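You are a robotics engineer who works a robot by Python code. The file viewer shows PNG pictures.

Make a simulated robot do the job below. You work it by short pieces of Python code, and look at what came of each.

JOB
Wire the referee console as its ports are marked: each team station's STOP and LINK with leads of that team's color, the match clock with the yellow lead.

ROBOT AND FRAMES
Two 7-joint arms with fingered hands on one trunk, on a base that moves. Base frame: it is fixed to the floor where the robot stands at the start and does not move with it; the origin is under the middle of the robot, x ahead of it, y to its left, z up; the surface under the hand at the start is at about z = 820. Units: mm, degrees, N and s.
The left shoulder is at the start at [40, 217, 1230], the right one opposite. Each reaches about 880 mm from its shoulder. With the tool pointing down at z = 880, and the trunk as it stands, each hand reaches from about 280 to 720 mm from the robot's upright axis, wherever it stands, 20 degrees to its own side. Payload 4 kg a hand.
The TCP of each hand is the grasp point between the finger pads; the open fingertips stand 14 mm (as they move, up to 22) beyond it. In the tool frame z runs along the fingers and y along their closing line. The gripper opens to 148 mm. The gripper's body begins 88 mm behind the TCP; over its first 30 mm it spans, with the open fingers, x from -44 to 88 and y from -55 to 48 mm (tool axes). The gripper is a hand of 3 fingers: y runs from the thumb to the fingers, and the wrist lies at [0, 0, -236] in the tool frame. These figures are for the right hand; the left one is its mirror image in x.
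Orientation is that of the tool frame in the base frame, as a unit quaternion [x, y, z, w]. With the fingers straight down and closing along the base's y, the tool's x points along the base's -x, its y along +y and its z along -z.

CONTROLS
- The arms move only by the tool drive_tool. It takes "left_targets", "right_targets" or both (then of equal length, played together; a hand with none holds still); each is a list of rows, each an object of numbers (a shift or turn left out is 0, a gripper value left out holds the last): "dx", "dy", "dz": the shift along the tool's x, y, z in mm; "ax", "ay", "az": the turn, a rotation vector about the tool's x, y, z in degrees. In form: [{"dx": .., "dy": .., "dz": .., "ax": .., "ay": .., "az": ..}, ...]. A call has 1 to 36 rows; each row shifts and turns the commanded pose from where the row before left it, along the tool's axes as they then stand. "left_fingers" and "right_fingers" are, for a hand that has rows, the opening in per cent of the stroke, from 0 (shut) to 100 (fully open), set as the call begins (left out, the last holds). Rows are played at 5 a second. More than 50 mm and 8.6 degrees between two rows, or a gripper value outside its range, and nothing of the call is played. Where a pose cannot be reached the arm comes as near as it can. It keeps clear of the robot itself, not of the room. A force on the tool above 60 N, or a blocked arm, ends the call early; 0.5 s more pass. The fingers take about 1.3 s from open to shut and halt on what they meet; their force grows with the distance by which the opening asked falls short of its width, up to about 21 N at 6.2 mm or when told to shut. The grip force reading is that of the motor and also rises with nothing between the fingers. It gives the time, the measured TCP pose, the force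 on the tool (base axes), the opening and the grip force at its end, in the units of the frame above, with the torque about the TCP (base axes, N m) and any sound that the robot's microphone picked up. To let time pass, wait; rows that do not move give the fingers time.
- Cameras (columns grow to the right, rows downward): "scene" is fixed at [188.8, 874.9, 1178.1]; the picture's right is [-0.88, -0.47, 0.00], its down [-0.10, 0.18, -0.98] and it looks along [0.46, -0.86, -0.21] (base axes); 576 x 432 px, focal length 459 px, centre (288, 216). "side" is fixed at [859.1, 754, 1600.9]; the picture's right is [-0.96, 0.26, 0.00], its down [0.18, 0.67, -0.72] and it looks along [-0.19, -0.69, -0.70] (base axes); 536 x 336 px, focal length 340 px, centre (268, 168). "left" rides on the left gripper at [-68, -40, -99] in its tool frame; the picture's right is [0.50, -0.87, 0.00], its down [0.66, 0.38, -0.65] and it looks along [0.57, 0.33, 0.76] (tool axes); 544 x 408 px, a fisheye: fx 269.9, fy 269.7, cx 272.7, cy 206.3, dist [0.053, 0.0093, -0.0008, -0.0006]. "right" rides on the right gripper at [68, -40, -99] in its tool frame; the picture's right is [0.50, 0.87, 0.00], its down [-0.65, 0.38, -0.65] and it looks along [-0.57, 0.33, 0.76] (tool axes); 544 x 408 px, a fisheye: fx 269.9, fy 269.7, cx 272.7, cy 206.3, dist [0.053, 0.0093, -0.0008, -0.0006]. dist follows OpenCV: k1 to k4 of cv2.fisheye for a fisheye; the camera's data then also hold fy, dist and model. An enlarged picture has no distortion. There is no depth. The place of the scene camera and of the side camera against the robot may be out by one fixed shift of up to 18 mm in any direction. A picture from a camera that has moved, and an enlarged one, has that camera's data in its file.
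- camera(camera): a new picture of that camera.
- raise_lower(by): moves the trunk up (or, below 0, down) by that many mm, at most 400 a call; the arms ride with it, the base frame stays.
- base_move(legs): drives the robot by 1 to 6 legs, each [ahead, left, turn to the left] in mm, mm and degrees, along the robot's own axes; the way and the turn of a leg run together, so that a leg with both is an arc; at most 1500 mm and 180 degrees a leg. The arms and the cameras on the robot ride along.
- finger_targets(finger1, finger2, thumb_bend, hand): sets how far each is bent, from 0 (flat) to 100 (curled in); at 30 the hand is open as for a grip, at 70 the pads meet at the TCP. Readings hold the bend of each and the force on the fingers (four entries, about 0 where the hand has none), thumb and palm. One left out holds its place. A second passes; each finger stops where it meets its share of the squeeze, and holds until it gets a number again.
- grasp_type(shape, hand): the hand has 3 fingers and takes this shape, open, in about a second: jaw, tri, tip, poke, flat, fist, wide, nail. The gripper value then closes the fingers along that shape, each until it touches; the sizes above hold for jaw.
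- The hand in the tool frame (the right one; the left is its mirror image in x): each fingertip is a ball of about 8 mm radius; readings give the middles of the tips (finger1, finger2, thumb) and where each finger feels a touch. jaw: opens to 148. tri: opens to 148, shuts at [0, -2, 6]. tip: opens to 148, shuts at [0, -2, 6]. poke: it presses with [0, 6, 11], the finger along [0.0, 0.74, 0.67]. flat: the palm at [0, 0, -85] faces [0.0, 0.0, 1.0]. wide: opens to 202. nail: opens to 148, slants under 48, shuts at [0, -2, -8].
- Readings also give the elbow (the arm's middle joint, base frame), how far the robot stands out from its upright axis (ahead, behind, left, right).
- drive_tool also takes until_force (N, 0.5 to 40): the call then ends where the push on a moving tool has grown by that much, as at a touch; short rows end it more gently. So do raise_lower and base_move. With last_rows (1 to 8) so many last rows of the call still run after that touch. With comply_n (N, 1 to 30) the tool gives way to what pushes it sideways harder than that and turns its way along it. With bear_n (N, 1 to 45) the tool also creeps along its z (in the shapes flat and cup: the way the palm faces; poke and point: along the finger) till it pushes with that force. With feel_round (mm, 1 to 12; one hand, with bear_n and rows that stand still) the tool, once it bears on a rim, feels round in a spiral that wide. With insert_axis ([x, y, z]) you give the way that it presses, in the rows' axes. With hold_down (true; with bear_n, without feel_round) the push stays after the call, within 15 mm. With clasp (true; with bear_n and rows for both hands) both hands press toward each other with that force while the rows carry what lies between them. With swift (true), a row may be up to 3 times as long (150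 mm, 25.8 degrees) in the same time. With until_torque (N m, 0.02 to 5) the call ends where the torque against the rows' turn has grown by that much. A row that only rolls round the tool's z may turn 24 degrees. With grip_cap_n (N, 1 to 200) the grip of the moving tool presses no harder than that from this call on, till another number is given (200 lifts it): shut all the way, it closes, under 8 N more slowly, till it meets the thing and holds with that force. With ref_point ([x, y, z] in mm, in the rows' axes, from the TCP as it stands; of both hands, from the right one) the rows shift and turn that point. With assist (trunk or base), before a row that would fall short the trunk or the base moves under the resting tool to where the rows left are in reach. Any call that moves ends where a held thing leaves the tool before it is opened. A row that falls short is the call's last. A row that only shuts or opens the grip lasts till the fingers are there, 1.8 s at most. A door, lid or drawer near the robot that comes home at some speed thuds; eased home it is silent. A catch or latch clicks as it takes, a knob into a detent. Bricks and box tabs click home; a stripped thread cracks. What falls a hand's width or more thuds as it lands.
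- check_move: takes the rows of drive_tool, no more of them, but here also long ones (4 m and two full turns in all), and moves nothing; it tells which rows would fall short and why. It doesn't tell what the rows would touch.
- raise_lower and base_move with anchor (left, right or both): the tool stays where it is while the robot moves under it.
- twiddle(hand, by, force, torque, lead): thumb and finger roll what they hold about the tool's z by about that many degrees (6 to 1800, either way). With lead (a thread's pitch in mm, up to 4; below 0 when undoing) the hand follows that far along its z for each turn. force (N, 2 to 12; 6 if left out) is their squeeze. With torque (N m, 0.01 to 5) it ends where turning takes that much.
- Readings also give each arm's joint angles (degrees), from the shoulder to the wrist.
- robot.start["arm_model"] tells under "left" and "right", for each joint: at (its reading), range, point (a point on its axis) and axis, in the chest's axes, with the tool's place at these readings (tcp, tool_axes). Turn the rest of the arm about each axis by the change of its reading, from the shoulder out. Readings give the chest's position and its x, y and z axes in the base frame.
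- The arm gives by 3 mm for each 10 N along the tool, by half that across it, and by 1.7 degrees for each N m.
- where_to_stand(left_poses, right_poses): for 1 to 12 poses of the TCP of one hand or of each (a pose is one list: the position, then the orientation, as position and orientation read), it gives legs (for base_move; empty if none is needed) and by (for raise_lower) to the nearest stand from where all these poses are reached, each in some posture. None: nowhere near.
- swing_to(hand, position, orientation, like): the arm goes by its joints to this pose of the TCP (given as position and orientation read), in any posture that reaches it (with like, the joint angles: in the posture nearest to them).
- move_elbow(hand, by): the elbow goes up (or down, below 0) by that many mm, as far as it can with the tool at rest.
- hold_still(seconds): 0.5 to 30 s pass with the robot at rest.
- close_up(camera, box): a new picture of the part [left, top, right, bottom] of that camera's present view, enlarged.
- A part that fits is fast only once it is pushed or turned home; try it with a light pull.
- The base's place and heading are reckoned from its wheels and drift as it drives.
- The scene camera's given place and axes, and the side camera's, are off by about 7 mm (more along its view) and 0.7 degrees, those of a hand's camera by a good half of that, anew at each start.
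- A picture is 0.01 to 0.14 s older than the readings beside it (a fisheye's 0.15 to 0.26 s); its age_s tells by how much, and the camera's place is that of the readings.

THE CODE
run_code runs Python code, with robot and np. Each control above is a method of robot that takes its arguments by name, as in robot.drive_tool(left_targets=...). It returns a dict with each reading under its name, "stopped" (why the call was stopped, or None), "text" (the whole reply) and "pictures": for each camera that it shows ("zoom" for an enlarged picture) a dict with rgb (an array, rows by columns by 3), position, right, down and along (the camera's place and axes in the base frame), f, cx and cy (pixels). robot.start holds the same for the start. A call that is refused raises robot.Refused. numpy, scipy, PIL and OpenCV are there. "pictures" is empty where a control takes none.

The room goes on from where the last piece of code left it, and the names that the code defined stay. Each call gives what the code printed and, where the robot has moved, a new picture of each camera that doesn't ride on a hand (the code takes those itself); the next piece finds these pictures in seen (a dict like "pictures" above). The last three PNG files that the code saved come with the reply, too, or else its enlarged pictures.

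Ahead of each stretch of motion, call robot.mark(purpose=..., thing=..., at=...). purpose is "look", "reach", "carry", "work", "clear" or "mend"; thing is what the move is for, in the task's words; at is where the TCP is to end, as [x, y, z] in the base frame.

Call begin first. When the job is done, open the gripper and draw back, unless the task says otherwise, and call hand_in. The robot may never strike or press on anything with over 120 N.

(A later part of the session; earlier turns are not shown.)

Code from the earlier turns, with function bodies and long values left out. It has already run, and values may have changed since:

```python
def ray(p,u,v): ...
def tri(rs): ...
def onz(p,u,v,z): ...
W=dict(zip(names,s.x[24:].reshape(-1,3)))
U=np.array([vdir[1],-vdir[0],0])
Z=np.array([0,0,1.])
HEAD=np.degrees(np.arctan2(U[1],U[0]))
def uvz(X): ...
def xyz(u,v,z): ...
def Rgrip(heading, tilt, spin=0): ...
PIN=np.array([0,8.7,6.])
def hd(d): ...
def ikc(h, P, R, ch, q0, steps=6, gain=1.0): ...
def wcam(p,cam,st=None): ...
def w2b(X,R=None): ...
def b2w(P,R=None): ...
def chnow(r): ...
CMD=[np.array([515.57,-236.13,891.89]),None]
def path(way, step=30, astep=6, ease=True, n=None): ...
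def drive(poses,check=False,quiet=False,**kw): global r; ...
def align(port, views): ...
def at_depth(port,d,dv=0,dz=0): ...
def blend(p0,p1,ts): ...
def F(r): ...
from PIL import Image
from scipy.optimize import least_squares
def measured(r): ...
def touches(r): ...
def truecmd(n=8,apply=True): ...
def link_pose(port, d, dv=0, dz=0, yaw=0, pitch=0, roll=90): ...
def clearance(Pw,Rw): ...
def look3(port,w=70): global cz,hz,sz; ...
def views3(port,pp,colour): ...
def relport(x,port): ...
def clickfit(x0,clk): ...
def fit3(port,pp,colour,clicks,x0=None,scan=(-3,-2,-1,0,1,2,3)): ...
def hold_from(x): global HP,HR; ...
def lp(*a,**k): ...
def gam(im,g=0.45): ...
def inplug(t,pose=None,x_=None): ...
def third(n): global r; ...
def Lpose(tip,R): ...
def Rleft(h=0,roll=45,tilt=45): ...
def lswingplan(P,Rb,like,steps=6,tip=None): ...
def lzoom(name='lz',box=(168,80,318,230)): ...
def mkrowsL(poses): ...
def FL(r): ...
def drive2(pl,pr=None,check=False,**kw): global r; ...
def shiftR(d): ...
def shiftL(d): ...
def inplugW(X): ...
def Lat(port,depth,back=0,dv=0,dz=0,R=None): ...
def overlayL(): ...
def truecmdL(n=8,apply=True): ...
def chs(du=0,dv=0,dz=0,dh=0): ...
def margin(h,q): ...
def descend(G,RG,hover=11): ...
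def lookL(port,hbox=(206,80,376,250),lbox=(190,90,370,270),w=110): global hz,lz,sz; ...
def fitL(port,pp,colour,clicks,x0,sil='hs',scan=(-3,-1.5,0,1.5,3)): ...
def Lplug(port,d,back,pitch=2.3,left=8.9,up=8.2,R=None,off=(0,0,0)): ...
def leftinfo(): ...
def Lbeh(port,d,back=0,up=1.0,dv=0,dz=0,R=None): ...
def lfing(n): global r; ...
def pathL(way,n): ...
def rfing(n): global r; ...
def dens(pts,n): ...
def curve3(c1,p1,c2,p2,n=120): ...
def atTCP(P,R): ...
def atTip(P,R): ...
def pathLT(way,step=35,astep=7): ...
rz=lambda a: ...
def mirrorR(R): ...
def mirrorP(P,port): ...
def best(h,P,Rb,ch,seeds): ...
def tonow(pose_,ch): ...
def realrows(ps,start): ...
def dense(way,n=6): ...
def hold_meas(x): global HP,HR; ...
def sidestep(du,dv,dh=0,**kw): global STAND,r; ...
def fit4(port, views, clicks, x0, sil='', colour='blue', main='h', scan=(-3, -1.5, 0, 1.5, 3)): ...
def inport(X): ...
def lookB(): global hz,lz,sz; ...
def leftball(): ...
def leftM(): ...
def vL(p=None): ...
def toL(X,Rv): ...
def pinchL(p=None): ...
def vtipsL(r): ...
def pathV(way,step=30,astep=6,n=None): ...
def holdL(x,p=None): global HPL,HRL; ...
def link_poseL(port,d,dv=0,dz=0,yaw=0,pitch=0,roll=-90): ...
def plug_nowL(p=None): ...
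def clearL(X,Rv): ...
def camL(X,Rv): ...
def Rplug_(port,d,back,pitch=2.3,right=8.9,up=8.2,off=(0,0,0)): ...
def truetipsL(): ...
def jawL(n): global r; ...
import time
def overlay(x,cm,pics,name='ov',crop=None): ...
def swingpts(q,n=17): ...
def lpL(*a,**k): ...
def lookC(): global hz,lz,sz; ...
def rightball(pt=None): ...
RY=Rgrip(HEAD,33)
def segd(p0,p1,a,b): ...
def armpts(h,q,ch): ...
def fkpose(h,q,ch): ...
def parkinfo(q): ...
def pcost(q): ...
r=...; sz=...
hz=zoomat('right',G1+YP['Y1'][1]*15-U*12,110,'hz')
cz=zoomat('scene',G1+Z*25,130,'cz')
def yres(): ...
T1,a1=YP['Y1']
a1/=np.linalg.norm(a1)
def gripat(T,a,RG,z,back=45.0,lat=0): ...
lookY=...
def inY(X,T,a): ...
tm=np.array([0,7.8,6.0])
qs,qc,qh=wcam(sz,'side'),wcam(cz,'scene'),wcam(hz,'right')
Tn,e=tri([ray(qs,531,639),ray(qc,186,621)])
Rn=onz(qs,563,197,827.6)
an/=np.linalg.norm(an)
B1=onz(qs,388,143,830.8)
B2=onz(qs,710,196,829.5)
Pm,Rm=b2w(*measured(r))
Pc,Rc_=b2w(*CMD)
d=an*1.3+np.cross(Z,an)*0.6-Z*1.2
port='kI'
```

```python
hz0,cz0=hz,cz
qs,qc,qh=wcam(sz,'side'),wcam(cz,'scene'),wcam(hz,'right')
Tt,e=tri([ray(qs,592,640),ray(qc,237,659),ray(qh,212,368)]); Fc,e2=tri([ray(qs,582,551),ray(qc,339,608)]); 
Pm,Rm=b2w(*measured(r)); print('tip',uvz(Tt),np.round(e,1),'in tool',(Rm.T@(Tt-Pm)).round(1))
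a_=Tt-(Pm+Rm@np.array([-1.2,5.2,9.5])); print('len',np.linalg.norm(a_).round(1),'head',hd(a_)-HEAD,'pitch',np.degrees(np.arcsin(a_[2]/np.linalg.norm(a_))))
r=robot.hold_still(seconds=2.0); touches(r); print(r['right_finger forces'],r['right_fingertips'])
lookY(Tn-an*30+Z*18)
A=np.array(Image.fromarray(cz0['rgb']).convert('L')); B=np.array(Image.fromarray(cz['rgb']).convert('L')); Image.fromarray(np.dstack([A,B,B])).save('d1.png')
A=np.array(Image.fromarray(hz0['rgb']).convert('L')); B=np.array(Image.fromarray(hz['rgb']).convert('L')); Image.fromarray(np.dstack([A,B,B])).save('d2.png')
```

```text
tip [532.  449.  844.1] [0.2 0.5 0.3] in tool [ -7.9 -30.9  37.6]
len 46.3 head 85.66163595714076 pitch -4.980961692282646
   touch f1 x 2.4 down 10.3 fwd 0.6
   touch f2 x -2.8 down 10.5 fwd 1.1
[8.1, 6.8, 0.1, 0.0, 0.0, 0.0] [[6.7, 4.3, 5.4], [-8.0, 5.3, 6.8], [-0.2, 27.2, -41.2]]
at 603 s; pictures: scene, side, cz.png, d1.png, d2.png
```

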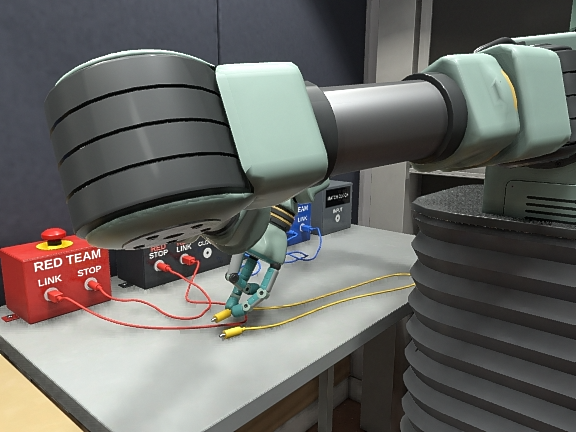

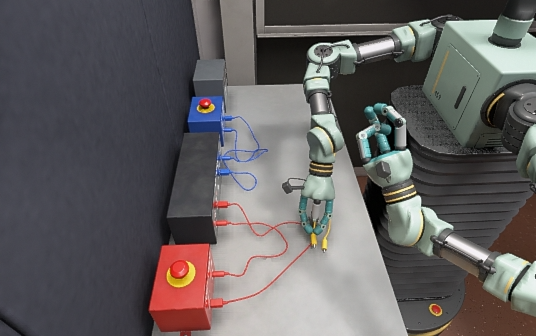

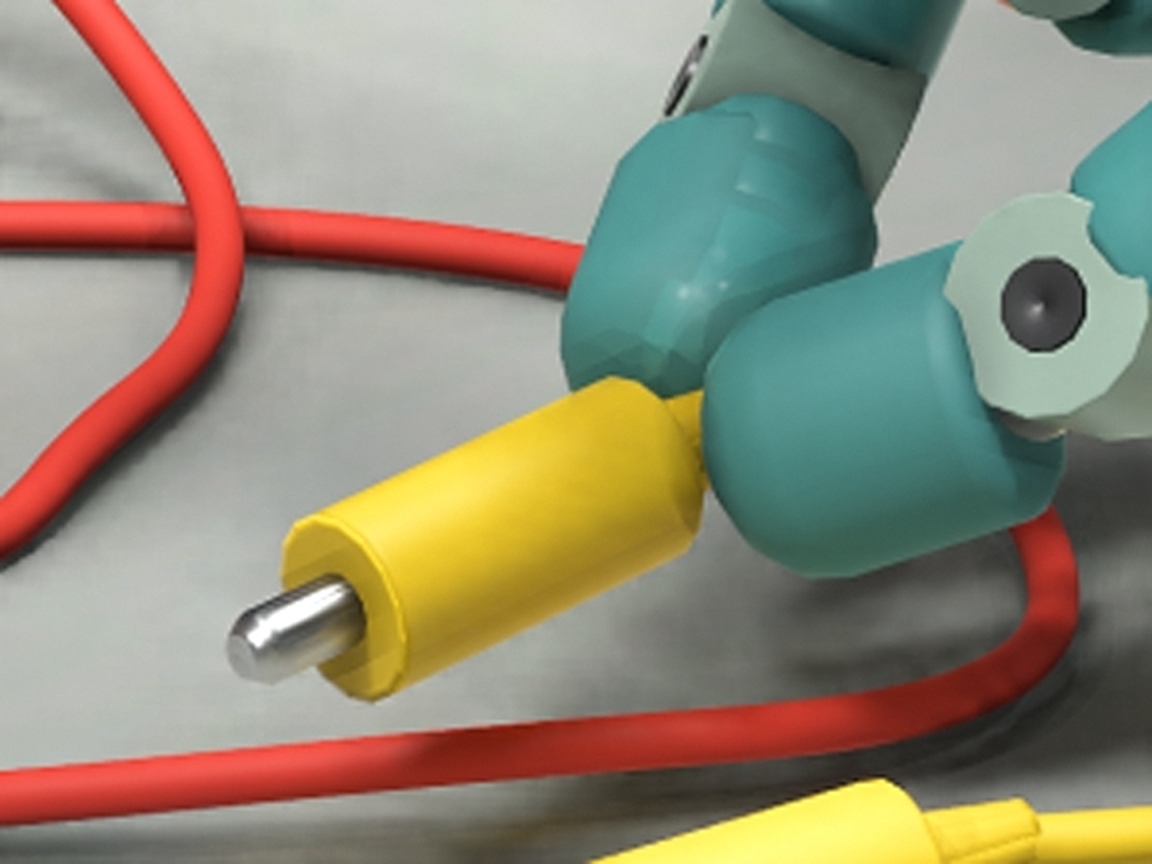

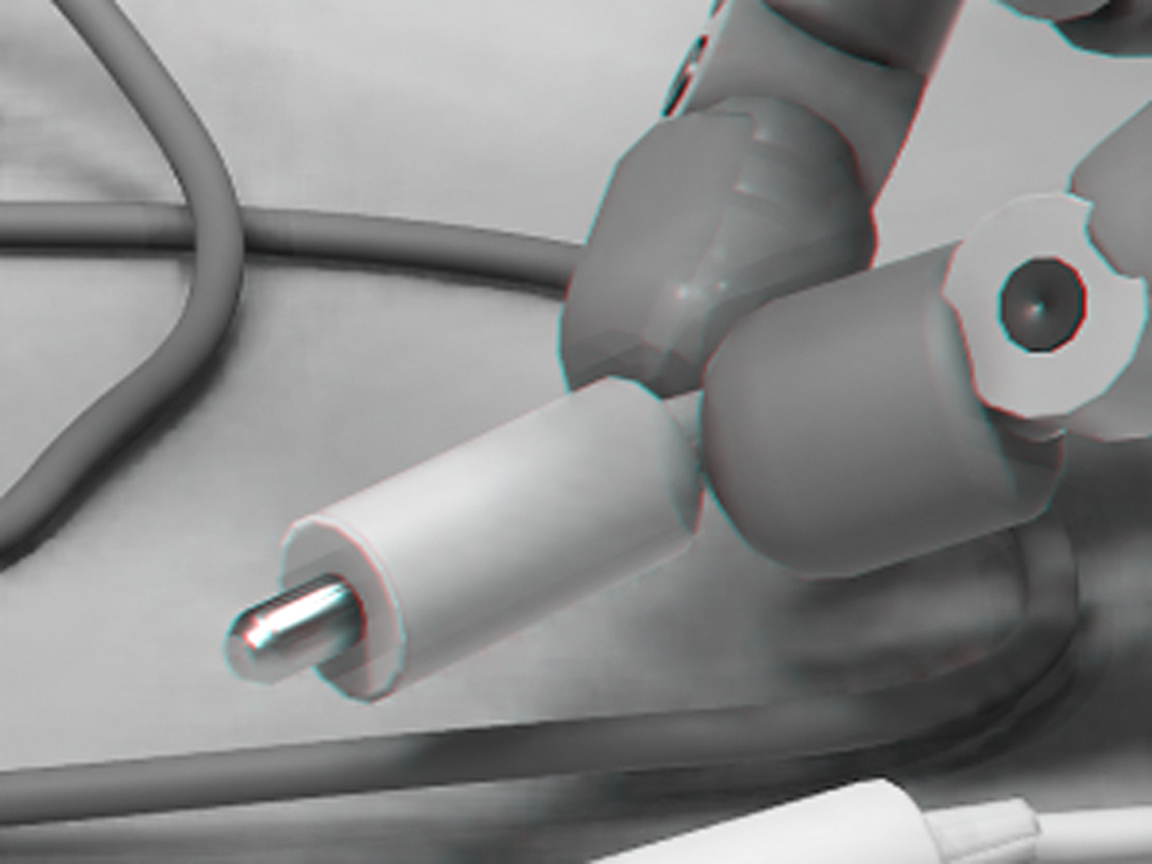

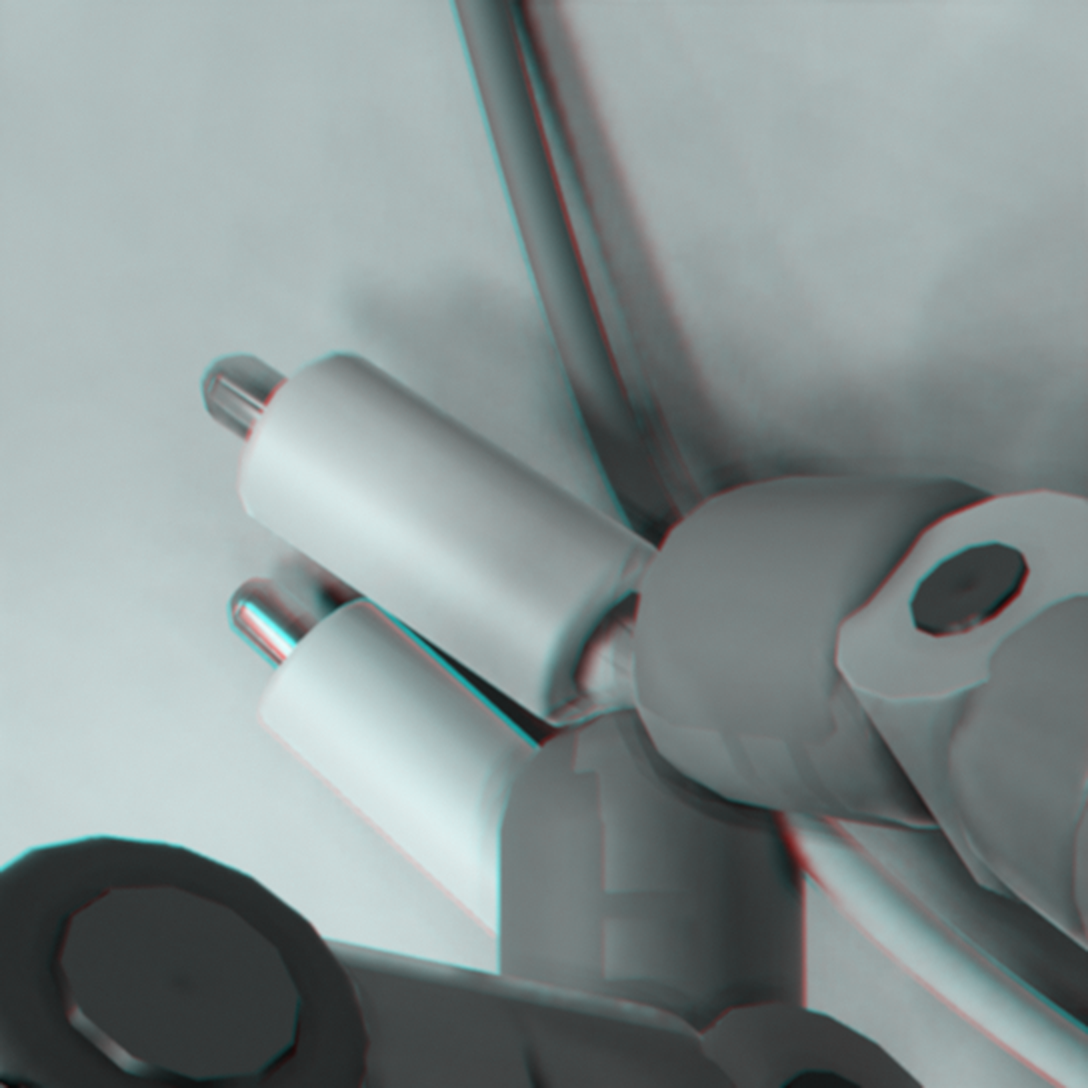

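```python
a_/=np.linalg.norm(a_)
Pc,Rc_=b2w(*CMD); TT=Rm.T@(Tt-Pm); aT=Rm.T@a_
def Rfor(aT,tilt0=33):
    # tool attitude that puts the plug axis along U with the pinch line level
    f=lambda y:np.cross(Rgrip(HEAD+y[0],y[1])@aT,U)
    y=least_squares(f,[0,tilt0]).x; print('hand heading, tilt',y.round(1)); return Rgrip(HEAD+y[0],y[1])
RA=Rfor(aT)
Pf,Rf=b2w(*at_depth(port,-15,0,2)); Xf=Pf+Rf@PIN; print(uvz(Xf))
wayY=[(xyz(555,385,880),Rgrip(HEAD+62,33)),(xyz(598,280,915),Rgrip(HEAD+28,34)),(xyz(600,60,920),Rgrip(HEAD+0,35)),(xyz(610,-180,910),Rgrip(HEAD-10,36)),(xyz(672,-262,884),Rf),(Xf,Rf)]
ps=path(wayY,step=36,astep=7); ps+=[ps[-1]]; print(len(ps))
ch=chnow(r); q=np.array(r['right_joint angles']); A=armpts('left',np.array(r['left_joint angles']),ch)
for i,p_ in enumerate(ps):
    q,e,el=ikc('right',*p_,ch,q,2); B=armpts('right',q,ch)
    if i%3==0 or i==len(ps)-1: print(uvz(b2w(p_[0])).round(),q.round().astype(int),round(e,1),uvz(B[1]).round(),round(min(segd(A[j],A[j+1],B[k],B[k+1]) for j in (1,2) for k in (1,2))))
drive(ps,check=True)
```

```text
hand heading, tilt [-8.4 37.9]
[ 719.5 -272.   867.3]
32
[535. 401. 866.] [  82   -1 -101   85   86  -55 -146] 0.0 [ 464.    7. 1122.] 178
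[556. 389. 889.] [  80    0  -94   88   81  -67 -129] 0.2 [ 463.   -1. 1113.] 161
[578. 352. 910.] [  78    3  -87   94   77  -81 -109] 0.2 [ 462.  -21. 1101.] 158
[600. 286. 925.] [ 78   8 -85 100  77 -95 -88] 0.2 [ 462.  -56. 1102.] 177
[607. 194. 928.] [  78   19  -85  110   78 -103  -73] 0.0 [ 453. -120. 1106.] 232
[603.  81. 930.] [  78   32  -86  119   80 -108  -62] 0.0 [ 424. -201. 1116.] 309
[603. -26. 929.] [  72   47  -78  123   78 -106  -69] 0.1 [ 366. -277. 1100.] 399
[ 606. -126.  924.] [ 61  58 -65 121  75 -99 -83] 0.2 [ 301. -329. 1087.] 488
[ 625. -209.  915.] [  53   64  -56  111   72  -87 -100] 0.1 [ 262. -351. 1084.] 567
[ 674. -262.  895.] [  55   62  -57   95   71  -73 -118] 0.1 [ 271. -345. 1081.] 631
[ 723. -272.  877.] [  60   56  -62   80   71  -66 -127] 0.1 [ 309. -320. 1076.] 654
[ 723. -272.  877.] [  60   56  -62   80   71  -66 -127] 0.1 [ 309. -320. 1076.] 654
check: every row is in reach
right fingertips at the last pose, as now bent (base frame): [[643.0, -426.0, 869.0], [649.0, -412.0, 868.0], [603.0, -403.0, 892.0]]
at 603 s; pictures: scene, side
```

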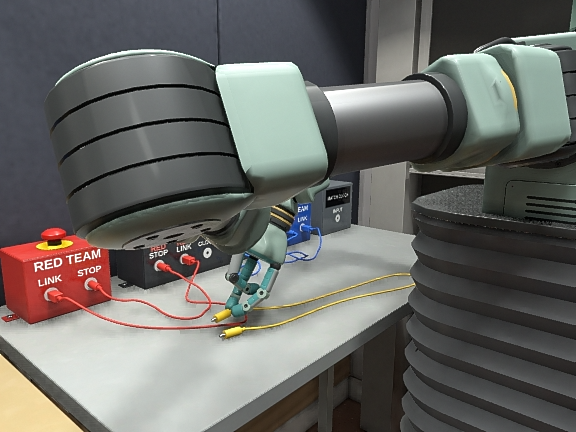

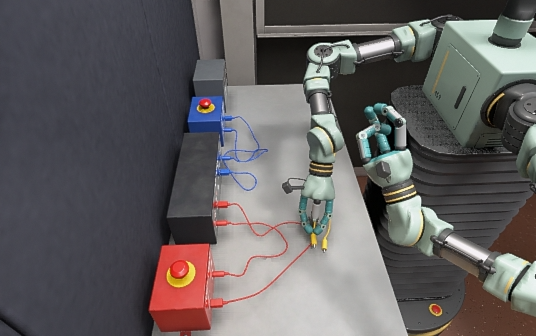

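```python
wayY=[(xyz(553,385,872),Rgrip(HEAD+62,33)),(xyz(590,285,895),Rgrip(HEAD+28,34)),(xyz(580,60,900),Rgrip(HEAD+0,35)),(xyz(595,-175,895),Rgrip(HEAD-10,36)),(xyz(668,-262,878),Rf),(Xf,Rf)]
ps=path(wayY,step=34,astep=7); ps+=[ps[-1]]; print(len(ps))
drive(ps); F(r); touches(r); time.sleep(0.3); look3(port,80)
```

```text
33
t 610.8 stop None P [ 644.4 -418.9  875.1] uvz [ 721.1 -265.8  875.1] F [-0.1, -0.1, 0.0] T [0.05, 0.0, 0.0] q [  92.   56. -117.   82.   73.  -43. -114.] base [101.3, 167.7, -12.5]
   bend [70.0, 69.0, 100.0] ff [6.8, 5.2, 0.0, 0.0, 0.0, 0.0] tips [[6.7, 4.3, 5.4], [-7.4, 6.5, 7.1], [-0.2, 27.2, -41.2]] grip 5.4
   > right_touch: [[2.7, 5.8, 8.6], [-2.9, 5.5, 9.8], -]
   > right joints allow a turn about the tool's z of: [290.0, -60.0]
   pinch uvz [ 718.4 -271.9  865. ] meas-cmd [-1.1  0.4 -2.4] rot [-0.1 -0.1 -0.2]
   force u,v,z [-0.1 -0.1  0. ]
   touch f1 x 2.7 down 10.4 fwd 0.2
   touch f2 x -2.9 down 11.2 fwd 1.1
at 611 s; pictures: scene, side, hz.png, sz.png, cz.png
```

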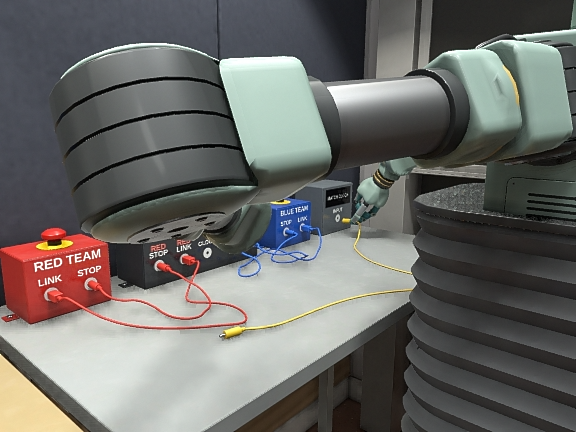

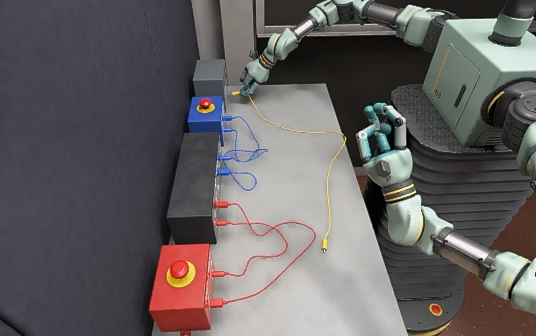

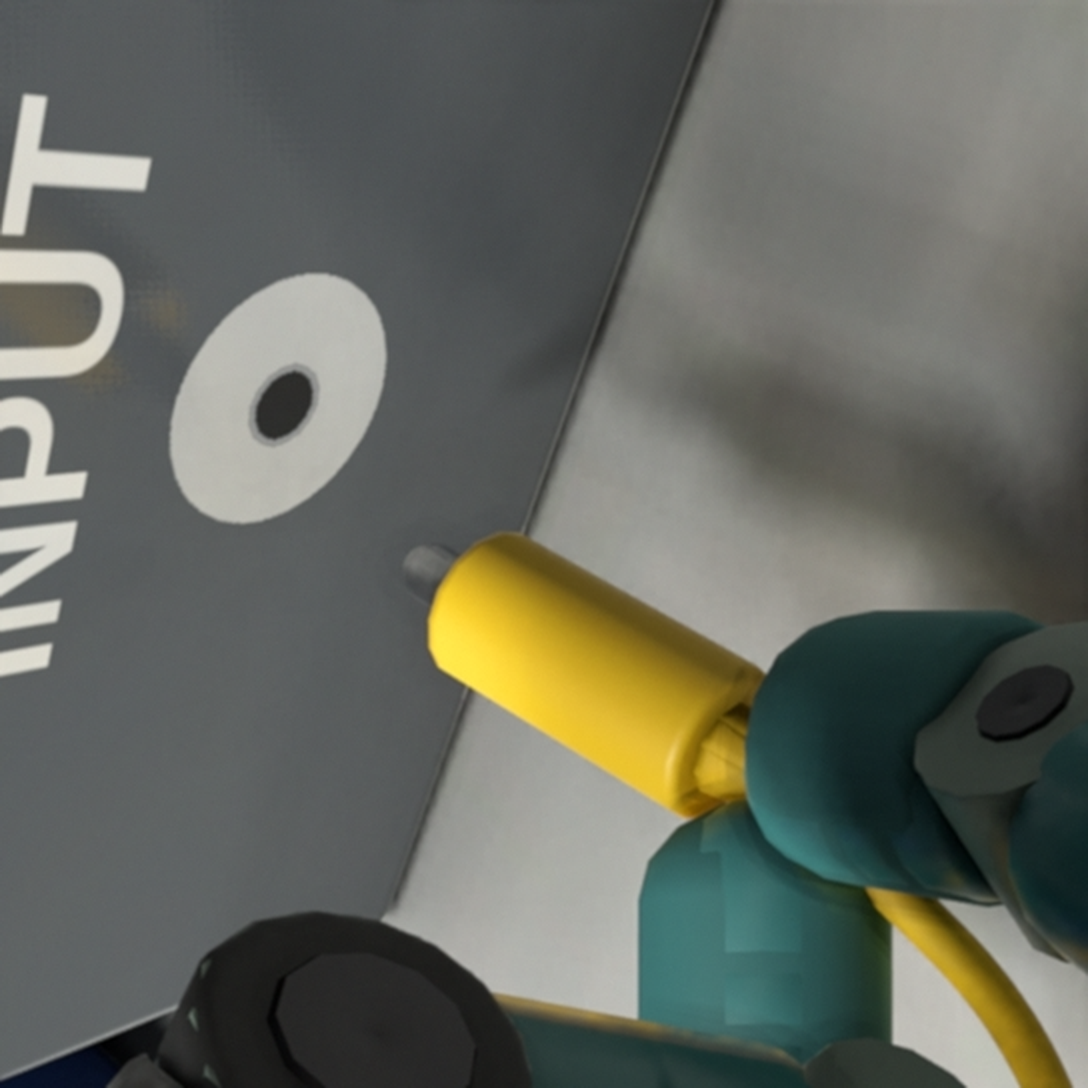

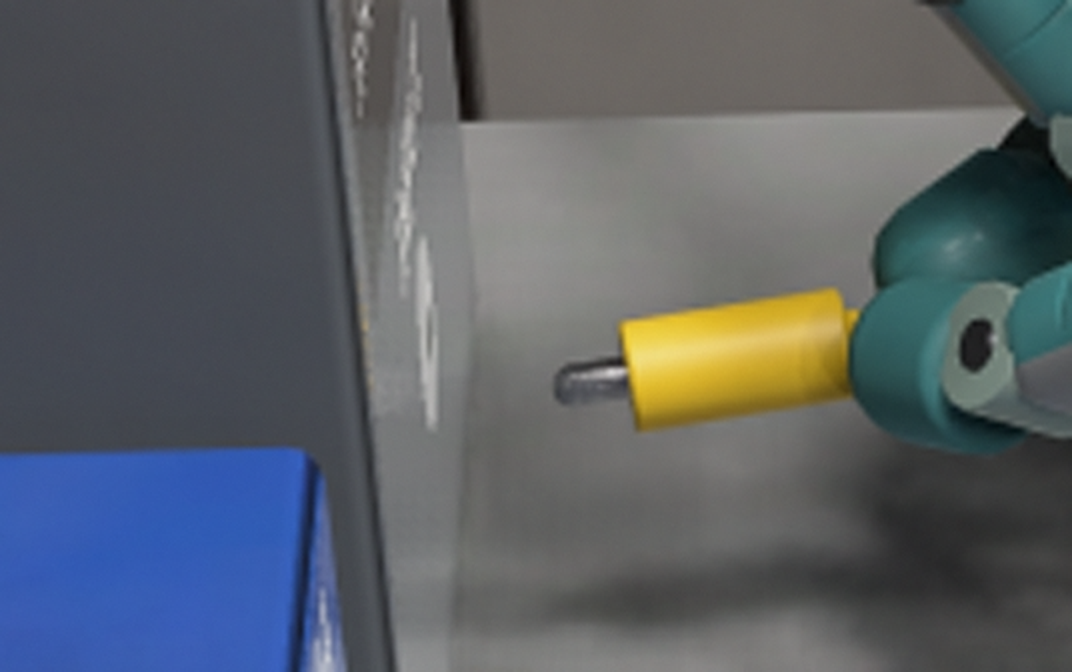

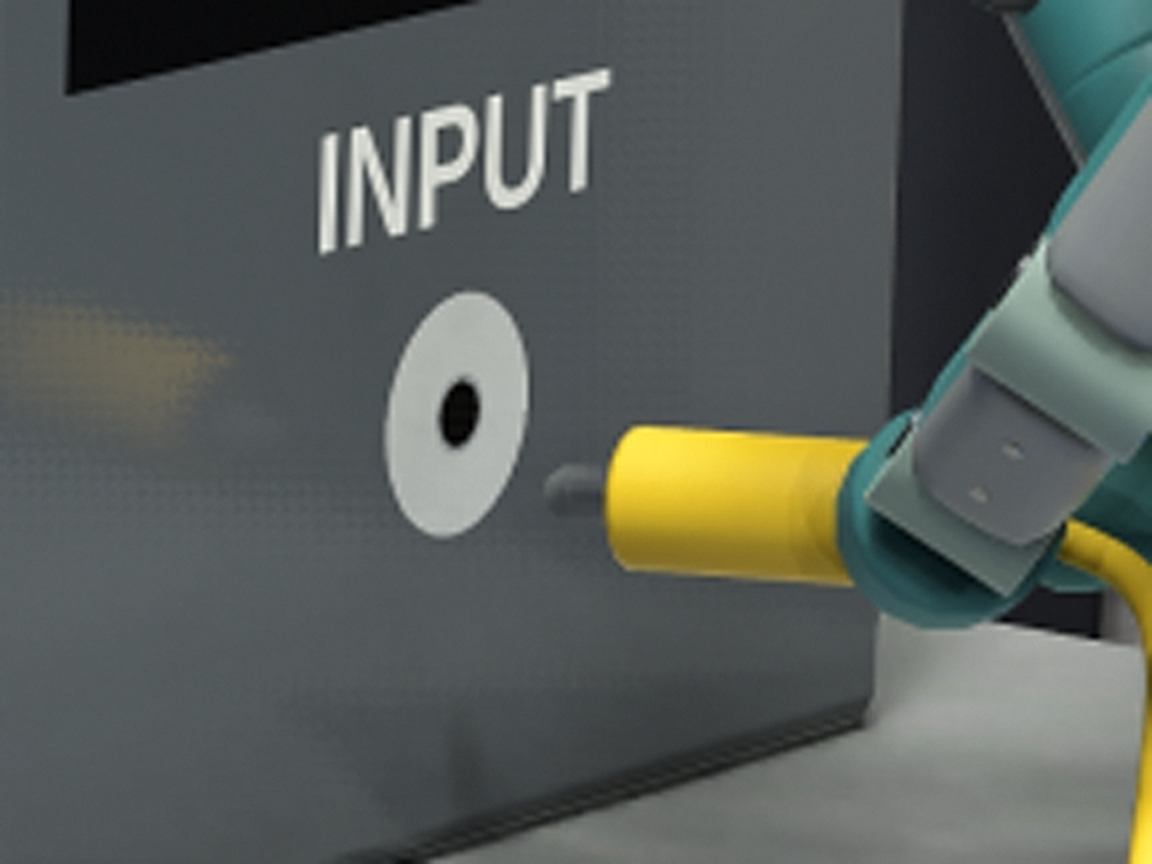

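```python
truecmd()
T,a=align(port,[(hz,'right',(284,405),(409,560),(725,746)),(sz,'side',(428,333),(556,386),(846,344)),(cz,'scene',(460,413),(549,488),(850,512))])
T2,a2=align(port,[(hz,'right',(284,405),(409,560),(725,746)),(sz,'side',(428,333),(556,386),(846,344))])
Pc,Rc_=b2w(*CMD); print('rear of relief in tool',Rc_.T@(T-a*46-Pc),'tip',Rc_.T@(T-Pc),uvz(measured(r)[0]-CMD[0]))
Rfor(Rc_.T@a,38)
```

```text
true cmd - CMD [ 0.3  0.  -1.7] sd 0.26
   right port residual [0.6 1.4 1.4]
   side port residual [ 0.4  0.4 -0.6]
   scene port residual [ 0.2  0.2 -0. ]
tip-port [-15.6   7.1  -3.8] miss [0.4 0.3 0.2] yaw 8.1 pitch -2.8 plane miss [-0.1  0.2 -0.2] | tool x -14.9 down 17.0 fwd 44.8
   right port residual [0.6 1.4 1.4]
   side port residual [ 0.4  0.4 -0.6]
tip-port [-15.7   7.1  -3.6] miss [0.3 0.3] yaw 8.0 pitch -2.6 plane miss [-0. -0.] | tool x -14.8 down 16.8 fwd 44.7
rear of relief in tool [-1.9  6.5 10.8] tip [-14.9 -26.9  39.6] [-1.4  0.1 -0.6]
hand heading, tilt [-16.4  40.8]
at 611 s; pictures: scene, side
```

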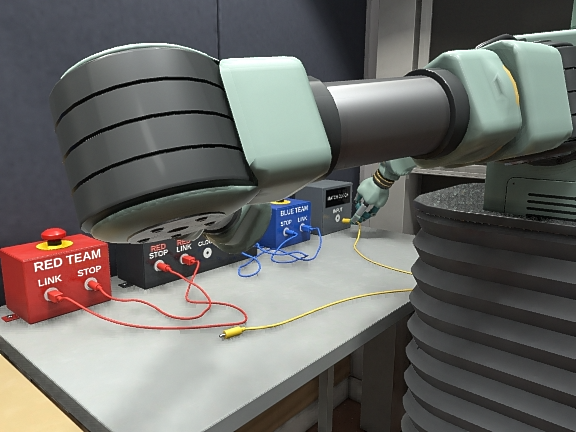

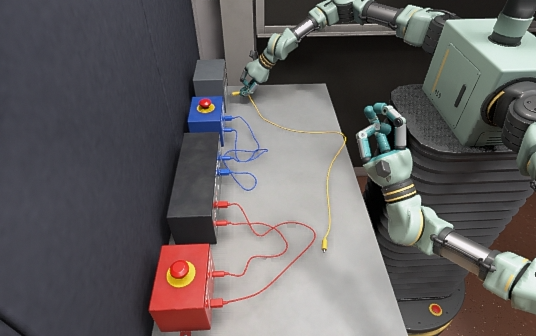

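```python
Pm,Rm=b2w(*measured(r))
TT=Rc_.T@(T-Pc)+Rc_.T@(-(Pm-Pc))*0.5; aT=Rc_.T@a; RA=Rgrip(HEAD-15.0,40.3)
ps=blend(CMD,at_depth(port,-7,0.3,0.3),[.2,.5,.8,1])+[at_depth(port,d_,0,0.2) for d_ in (-4.5,-3.3,-3,-3)]
robot.mark(purpose='work',thing='yellow plug into the match clock INPUT port',at=list(map(float,at_depth(port,9)[0])))
drive(ps); F(r); touches(r); time.sleep(0.3); look3(port,60)
```

```text
t 613.0 stop None P [ 655.1 -423.3  876.5] uvz [ 732.6 -267.8  876.5] F [1.0, -1.3, 0.5] T [0.03, -0.03, 0.0] q [  91.   54. -115.   81.   67.  -47. -102.] base [101.3, 167.7, -12.5]
   bend [70.0, 69.0, 100.0] ff [7.1, 5.0, 0.0, 0.0, 0.0, 0.0] tips [[5.7, 4.5, 5.9], [-7.4, 6.5, 7.1], [-0.2, 27.2, -41.2]] grip 5.9
   > right_touch: [[1.9, 4.5, 8.9], [-3.1, 4.5, 10.1], -]
   > right joints allow a turn about the tool's z of: [290.0, -80.0]
   pinch uvz [ 730.9 -272.7  866.5] meas-cmd [ 0.   0.4 -0.7] rot [ 0.1  0.2 -0. ]
   force u,v,z [ 1.3 -1.   0.5]
   touch f1 x 1.9 down 9.9 fwd 1.4
   touch f2 x -3.1 down 10.9 fwd 2.1
at 613 s; pictures: scene, side, hz.png, sz.png, cz.png
```

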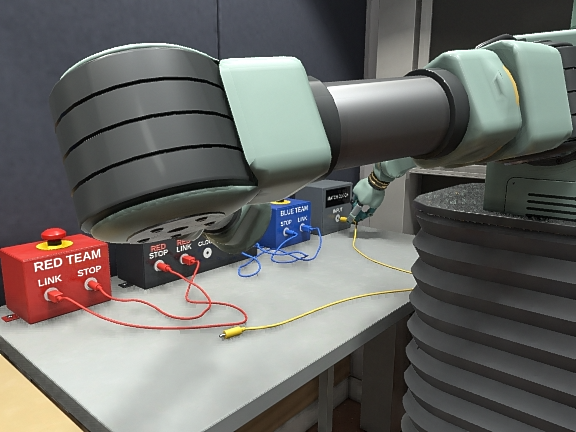

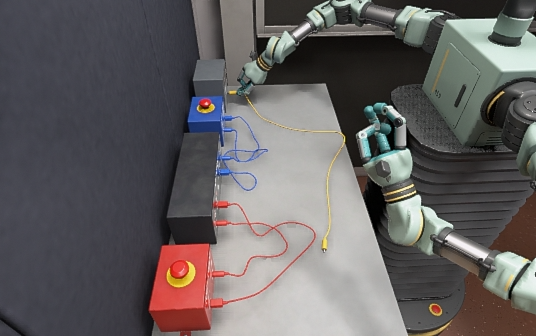

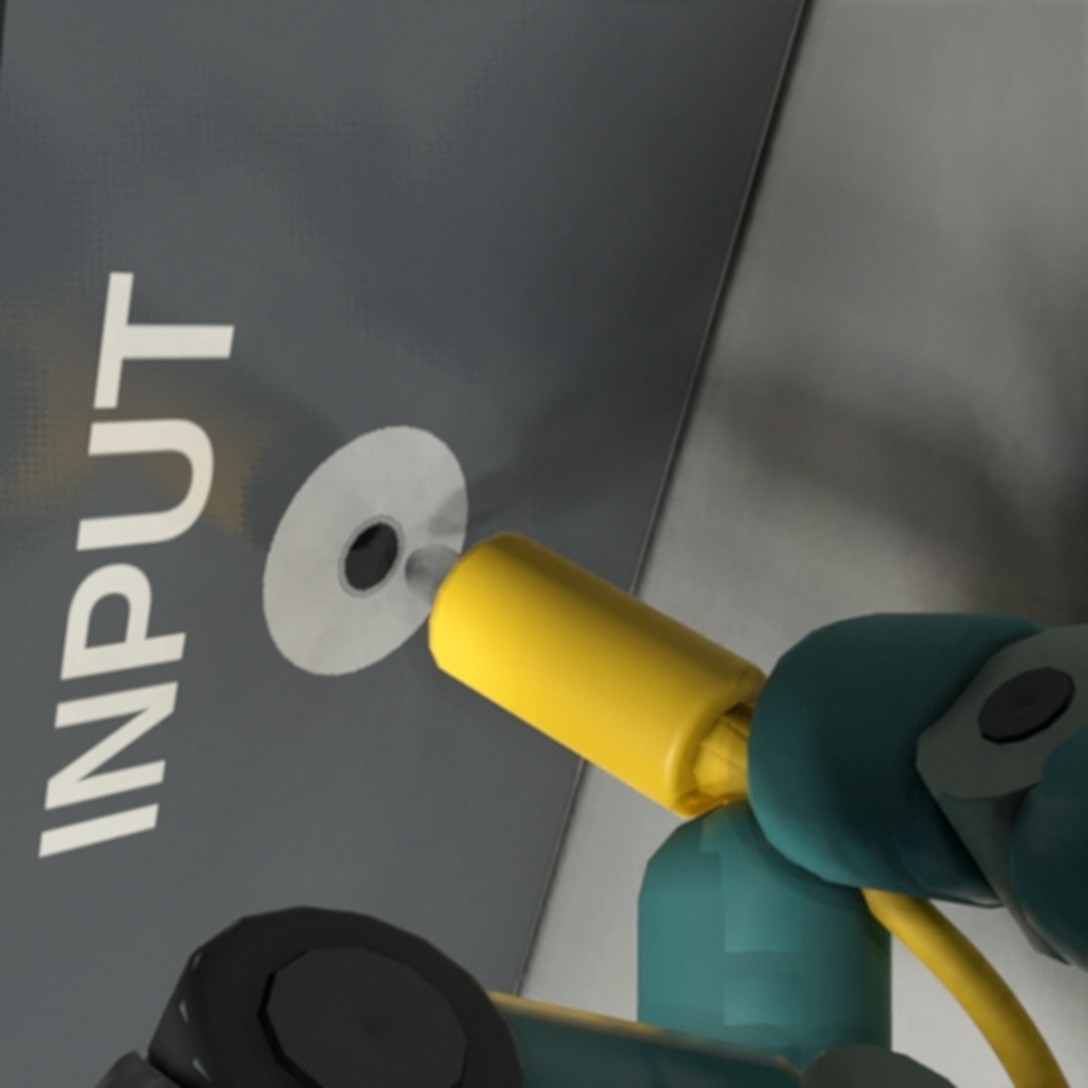

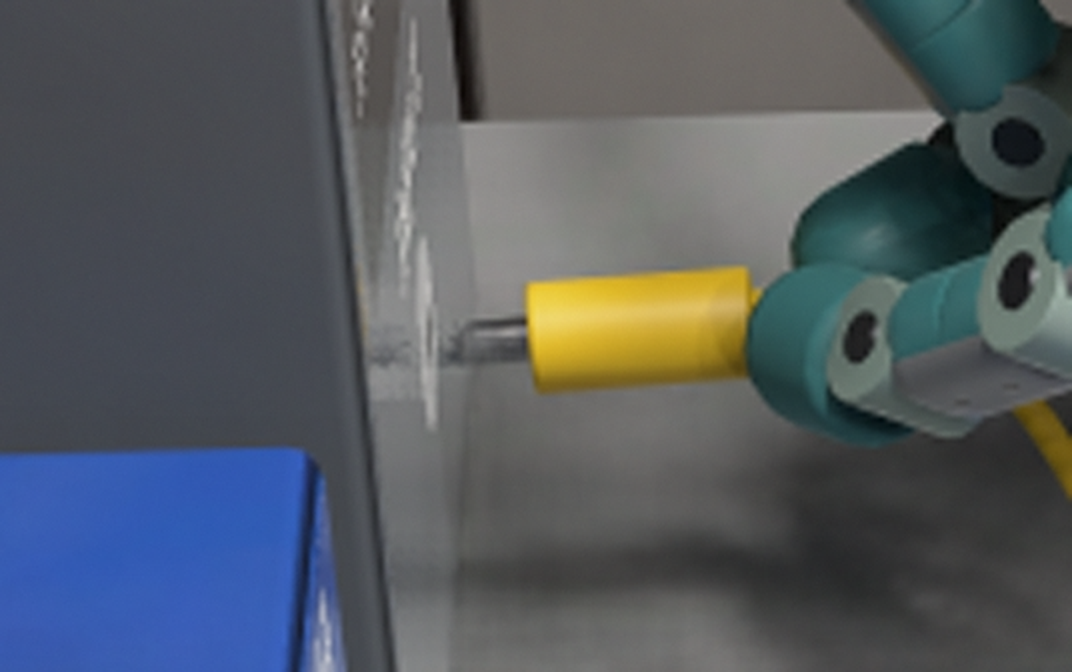

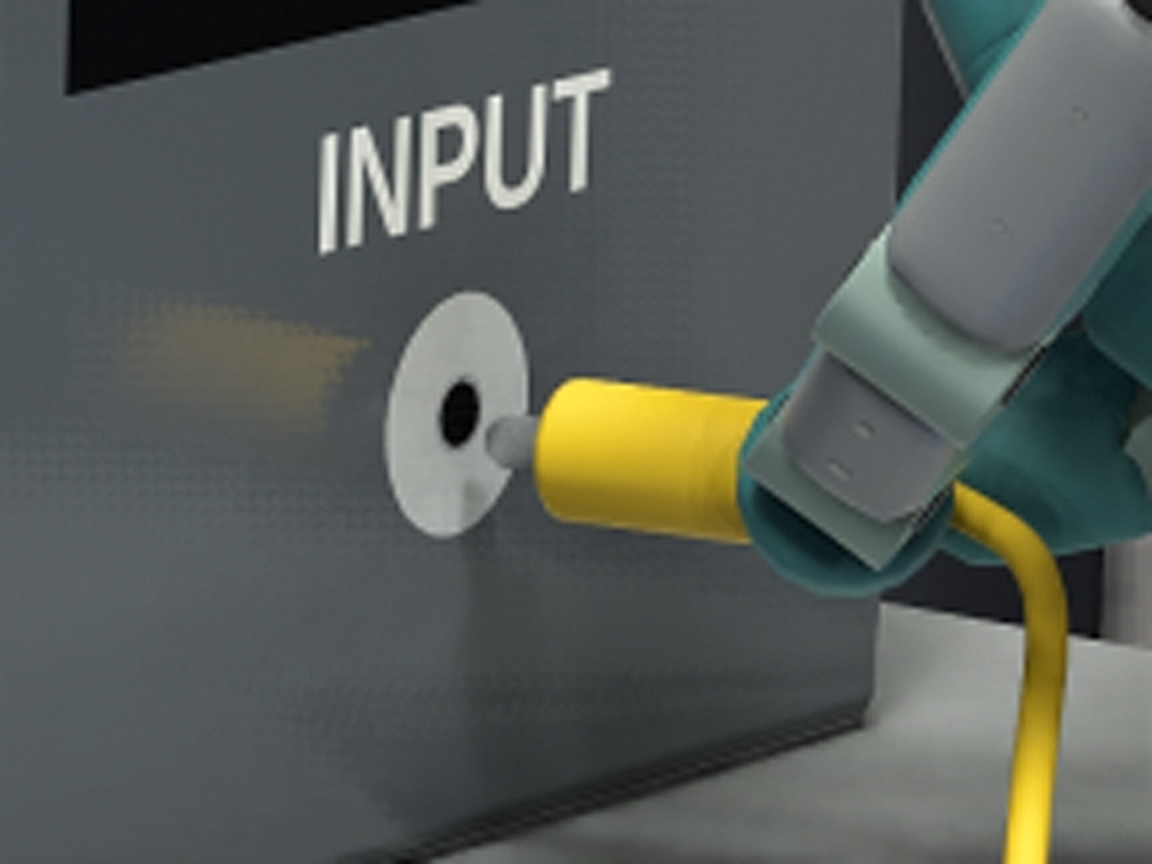

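```python
truecmd()
T,a=align(port,[(hz,'right',(372,555),(410,561),(726,746)),(sz,'side',(428,333),(458,342),(752,323)),(cz,'scene',(460,413),(492,440),(750,470))])
print(uvz(measured(r)[0]-CMD[0]))
```

```text
true cmd - CMD [ 0.  -0.1 -0. ] sd 0.27
   right port residual [-0.2  0.1 -0.2]
   side port residual [ 0.4  0.4 -0.6]
   scene port residual [ 0.2  0.2 -0. ]
tip-port [-3.3 -0.7 -1.9] miss [0.4 0.2 0.4] yaw 2.1 pitch -1.7 plane miss [-0.2  0.6 -0.6] | tool x -14.2 down 18.9 fwd 45.1
[-0.1  0.5 -0.7]
at 613 s; pictures: scene, side
```

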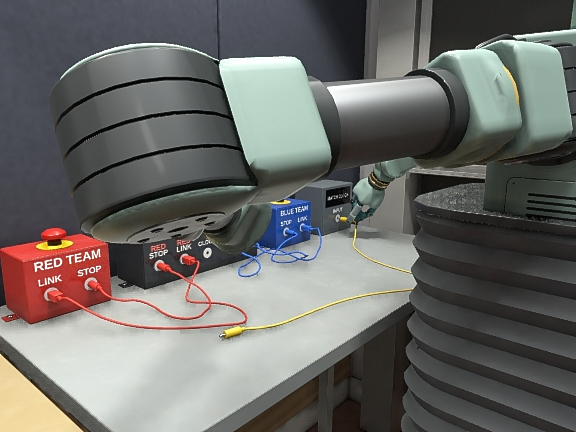

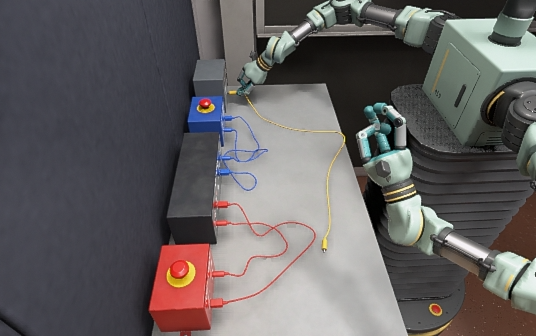

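```python
Pc,Rc_=b2w(*CMD); TT=Rc_.T@(T-Pc); RA=Rgrip(HEAD-15.3,41.5)
ps=[at_depth(port,*s) for s in ((-2.8,-0.3,-0.6),(-2.0,0,0.3),(-1.0,0,0.4),(0,0,0.3),(1.2,0,0.3),(2.4,0.2,0.2),(3.4,0.5,0.2),(4,0.7,0.2),(4,0.7,0.2))]
drive(ps,until_force=3.0); F(r); touches(r); time.sleep(0.3); look3(port,60)
```

```text
t 615.5 stop stopped in row 9 (right hand): the force on the tool changed by as much as was asked; the commanded pose now lies on the row's line, as far along as the tool got P [ 661.9 -423.1  877.4] uvz [ 739.1 -266.1  877.4] F [-1.0, 1.0, 0.2] T [0.0, 0.01, -0.04] q [  90.   54. -115.   81.   64.  -46. -100.] base [101.3, 167.7, -12.5]
   bend [70.0, 69.0, 100.0] ff [8.0, 5.0, 0.0, 0.0, 0.0, 0.0] tips [[5.6, 5.9, 6.6], [-6.9, 5.5, 7.0], [-0.2, 27.2, -41.2]] grip 6.1
   > right_touch: [[1.4, 5.4, 9.6], [-2.0, 6.5, 9.1], -]
   > right joints allow a turn about the tool's z of: [290.0, -80.0]
   > stopped in row 9 (right hand): the force on the tool changed by as much as was asked; the commanded pose now lies on the row's line, as far along as the tool got
   pinch uvz [ 737.2 -271.1  867.2] meas-cmd [-1.1  0.6 -1.1] rot [ 0.  -0.2  0.3]
   force u,v,z [-1.2  0.8  0.2]
   touch f1 x 1.4 down 11.0 fwd 1.1
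   touch f2 x -2.0 down 11.2 fwd -0.1
at 615 s; pictures: scene, side, hz.png, sz.png, cz.png
```

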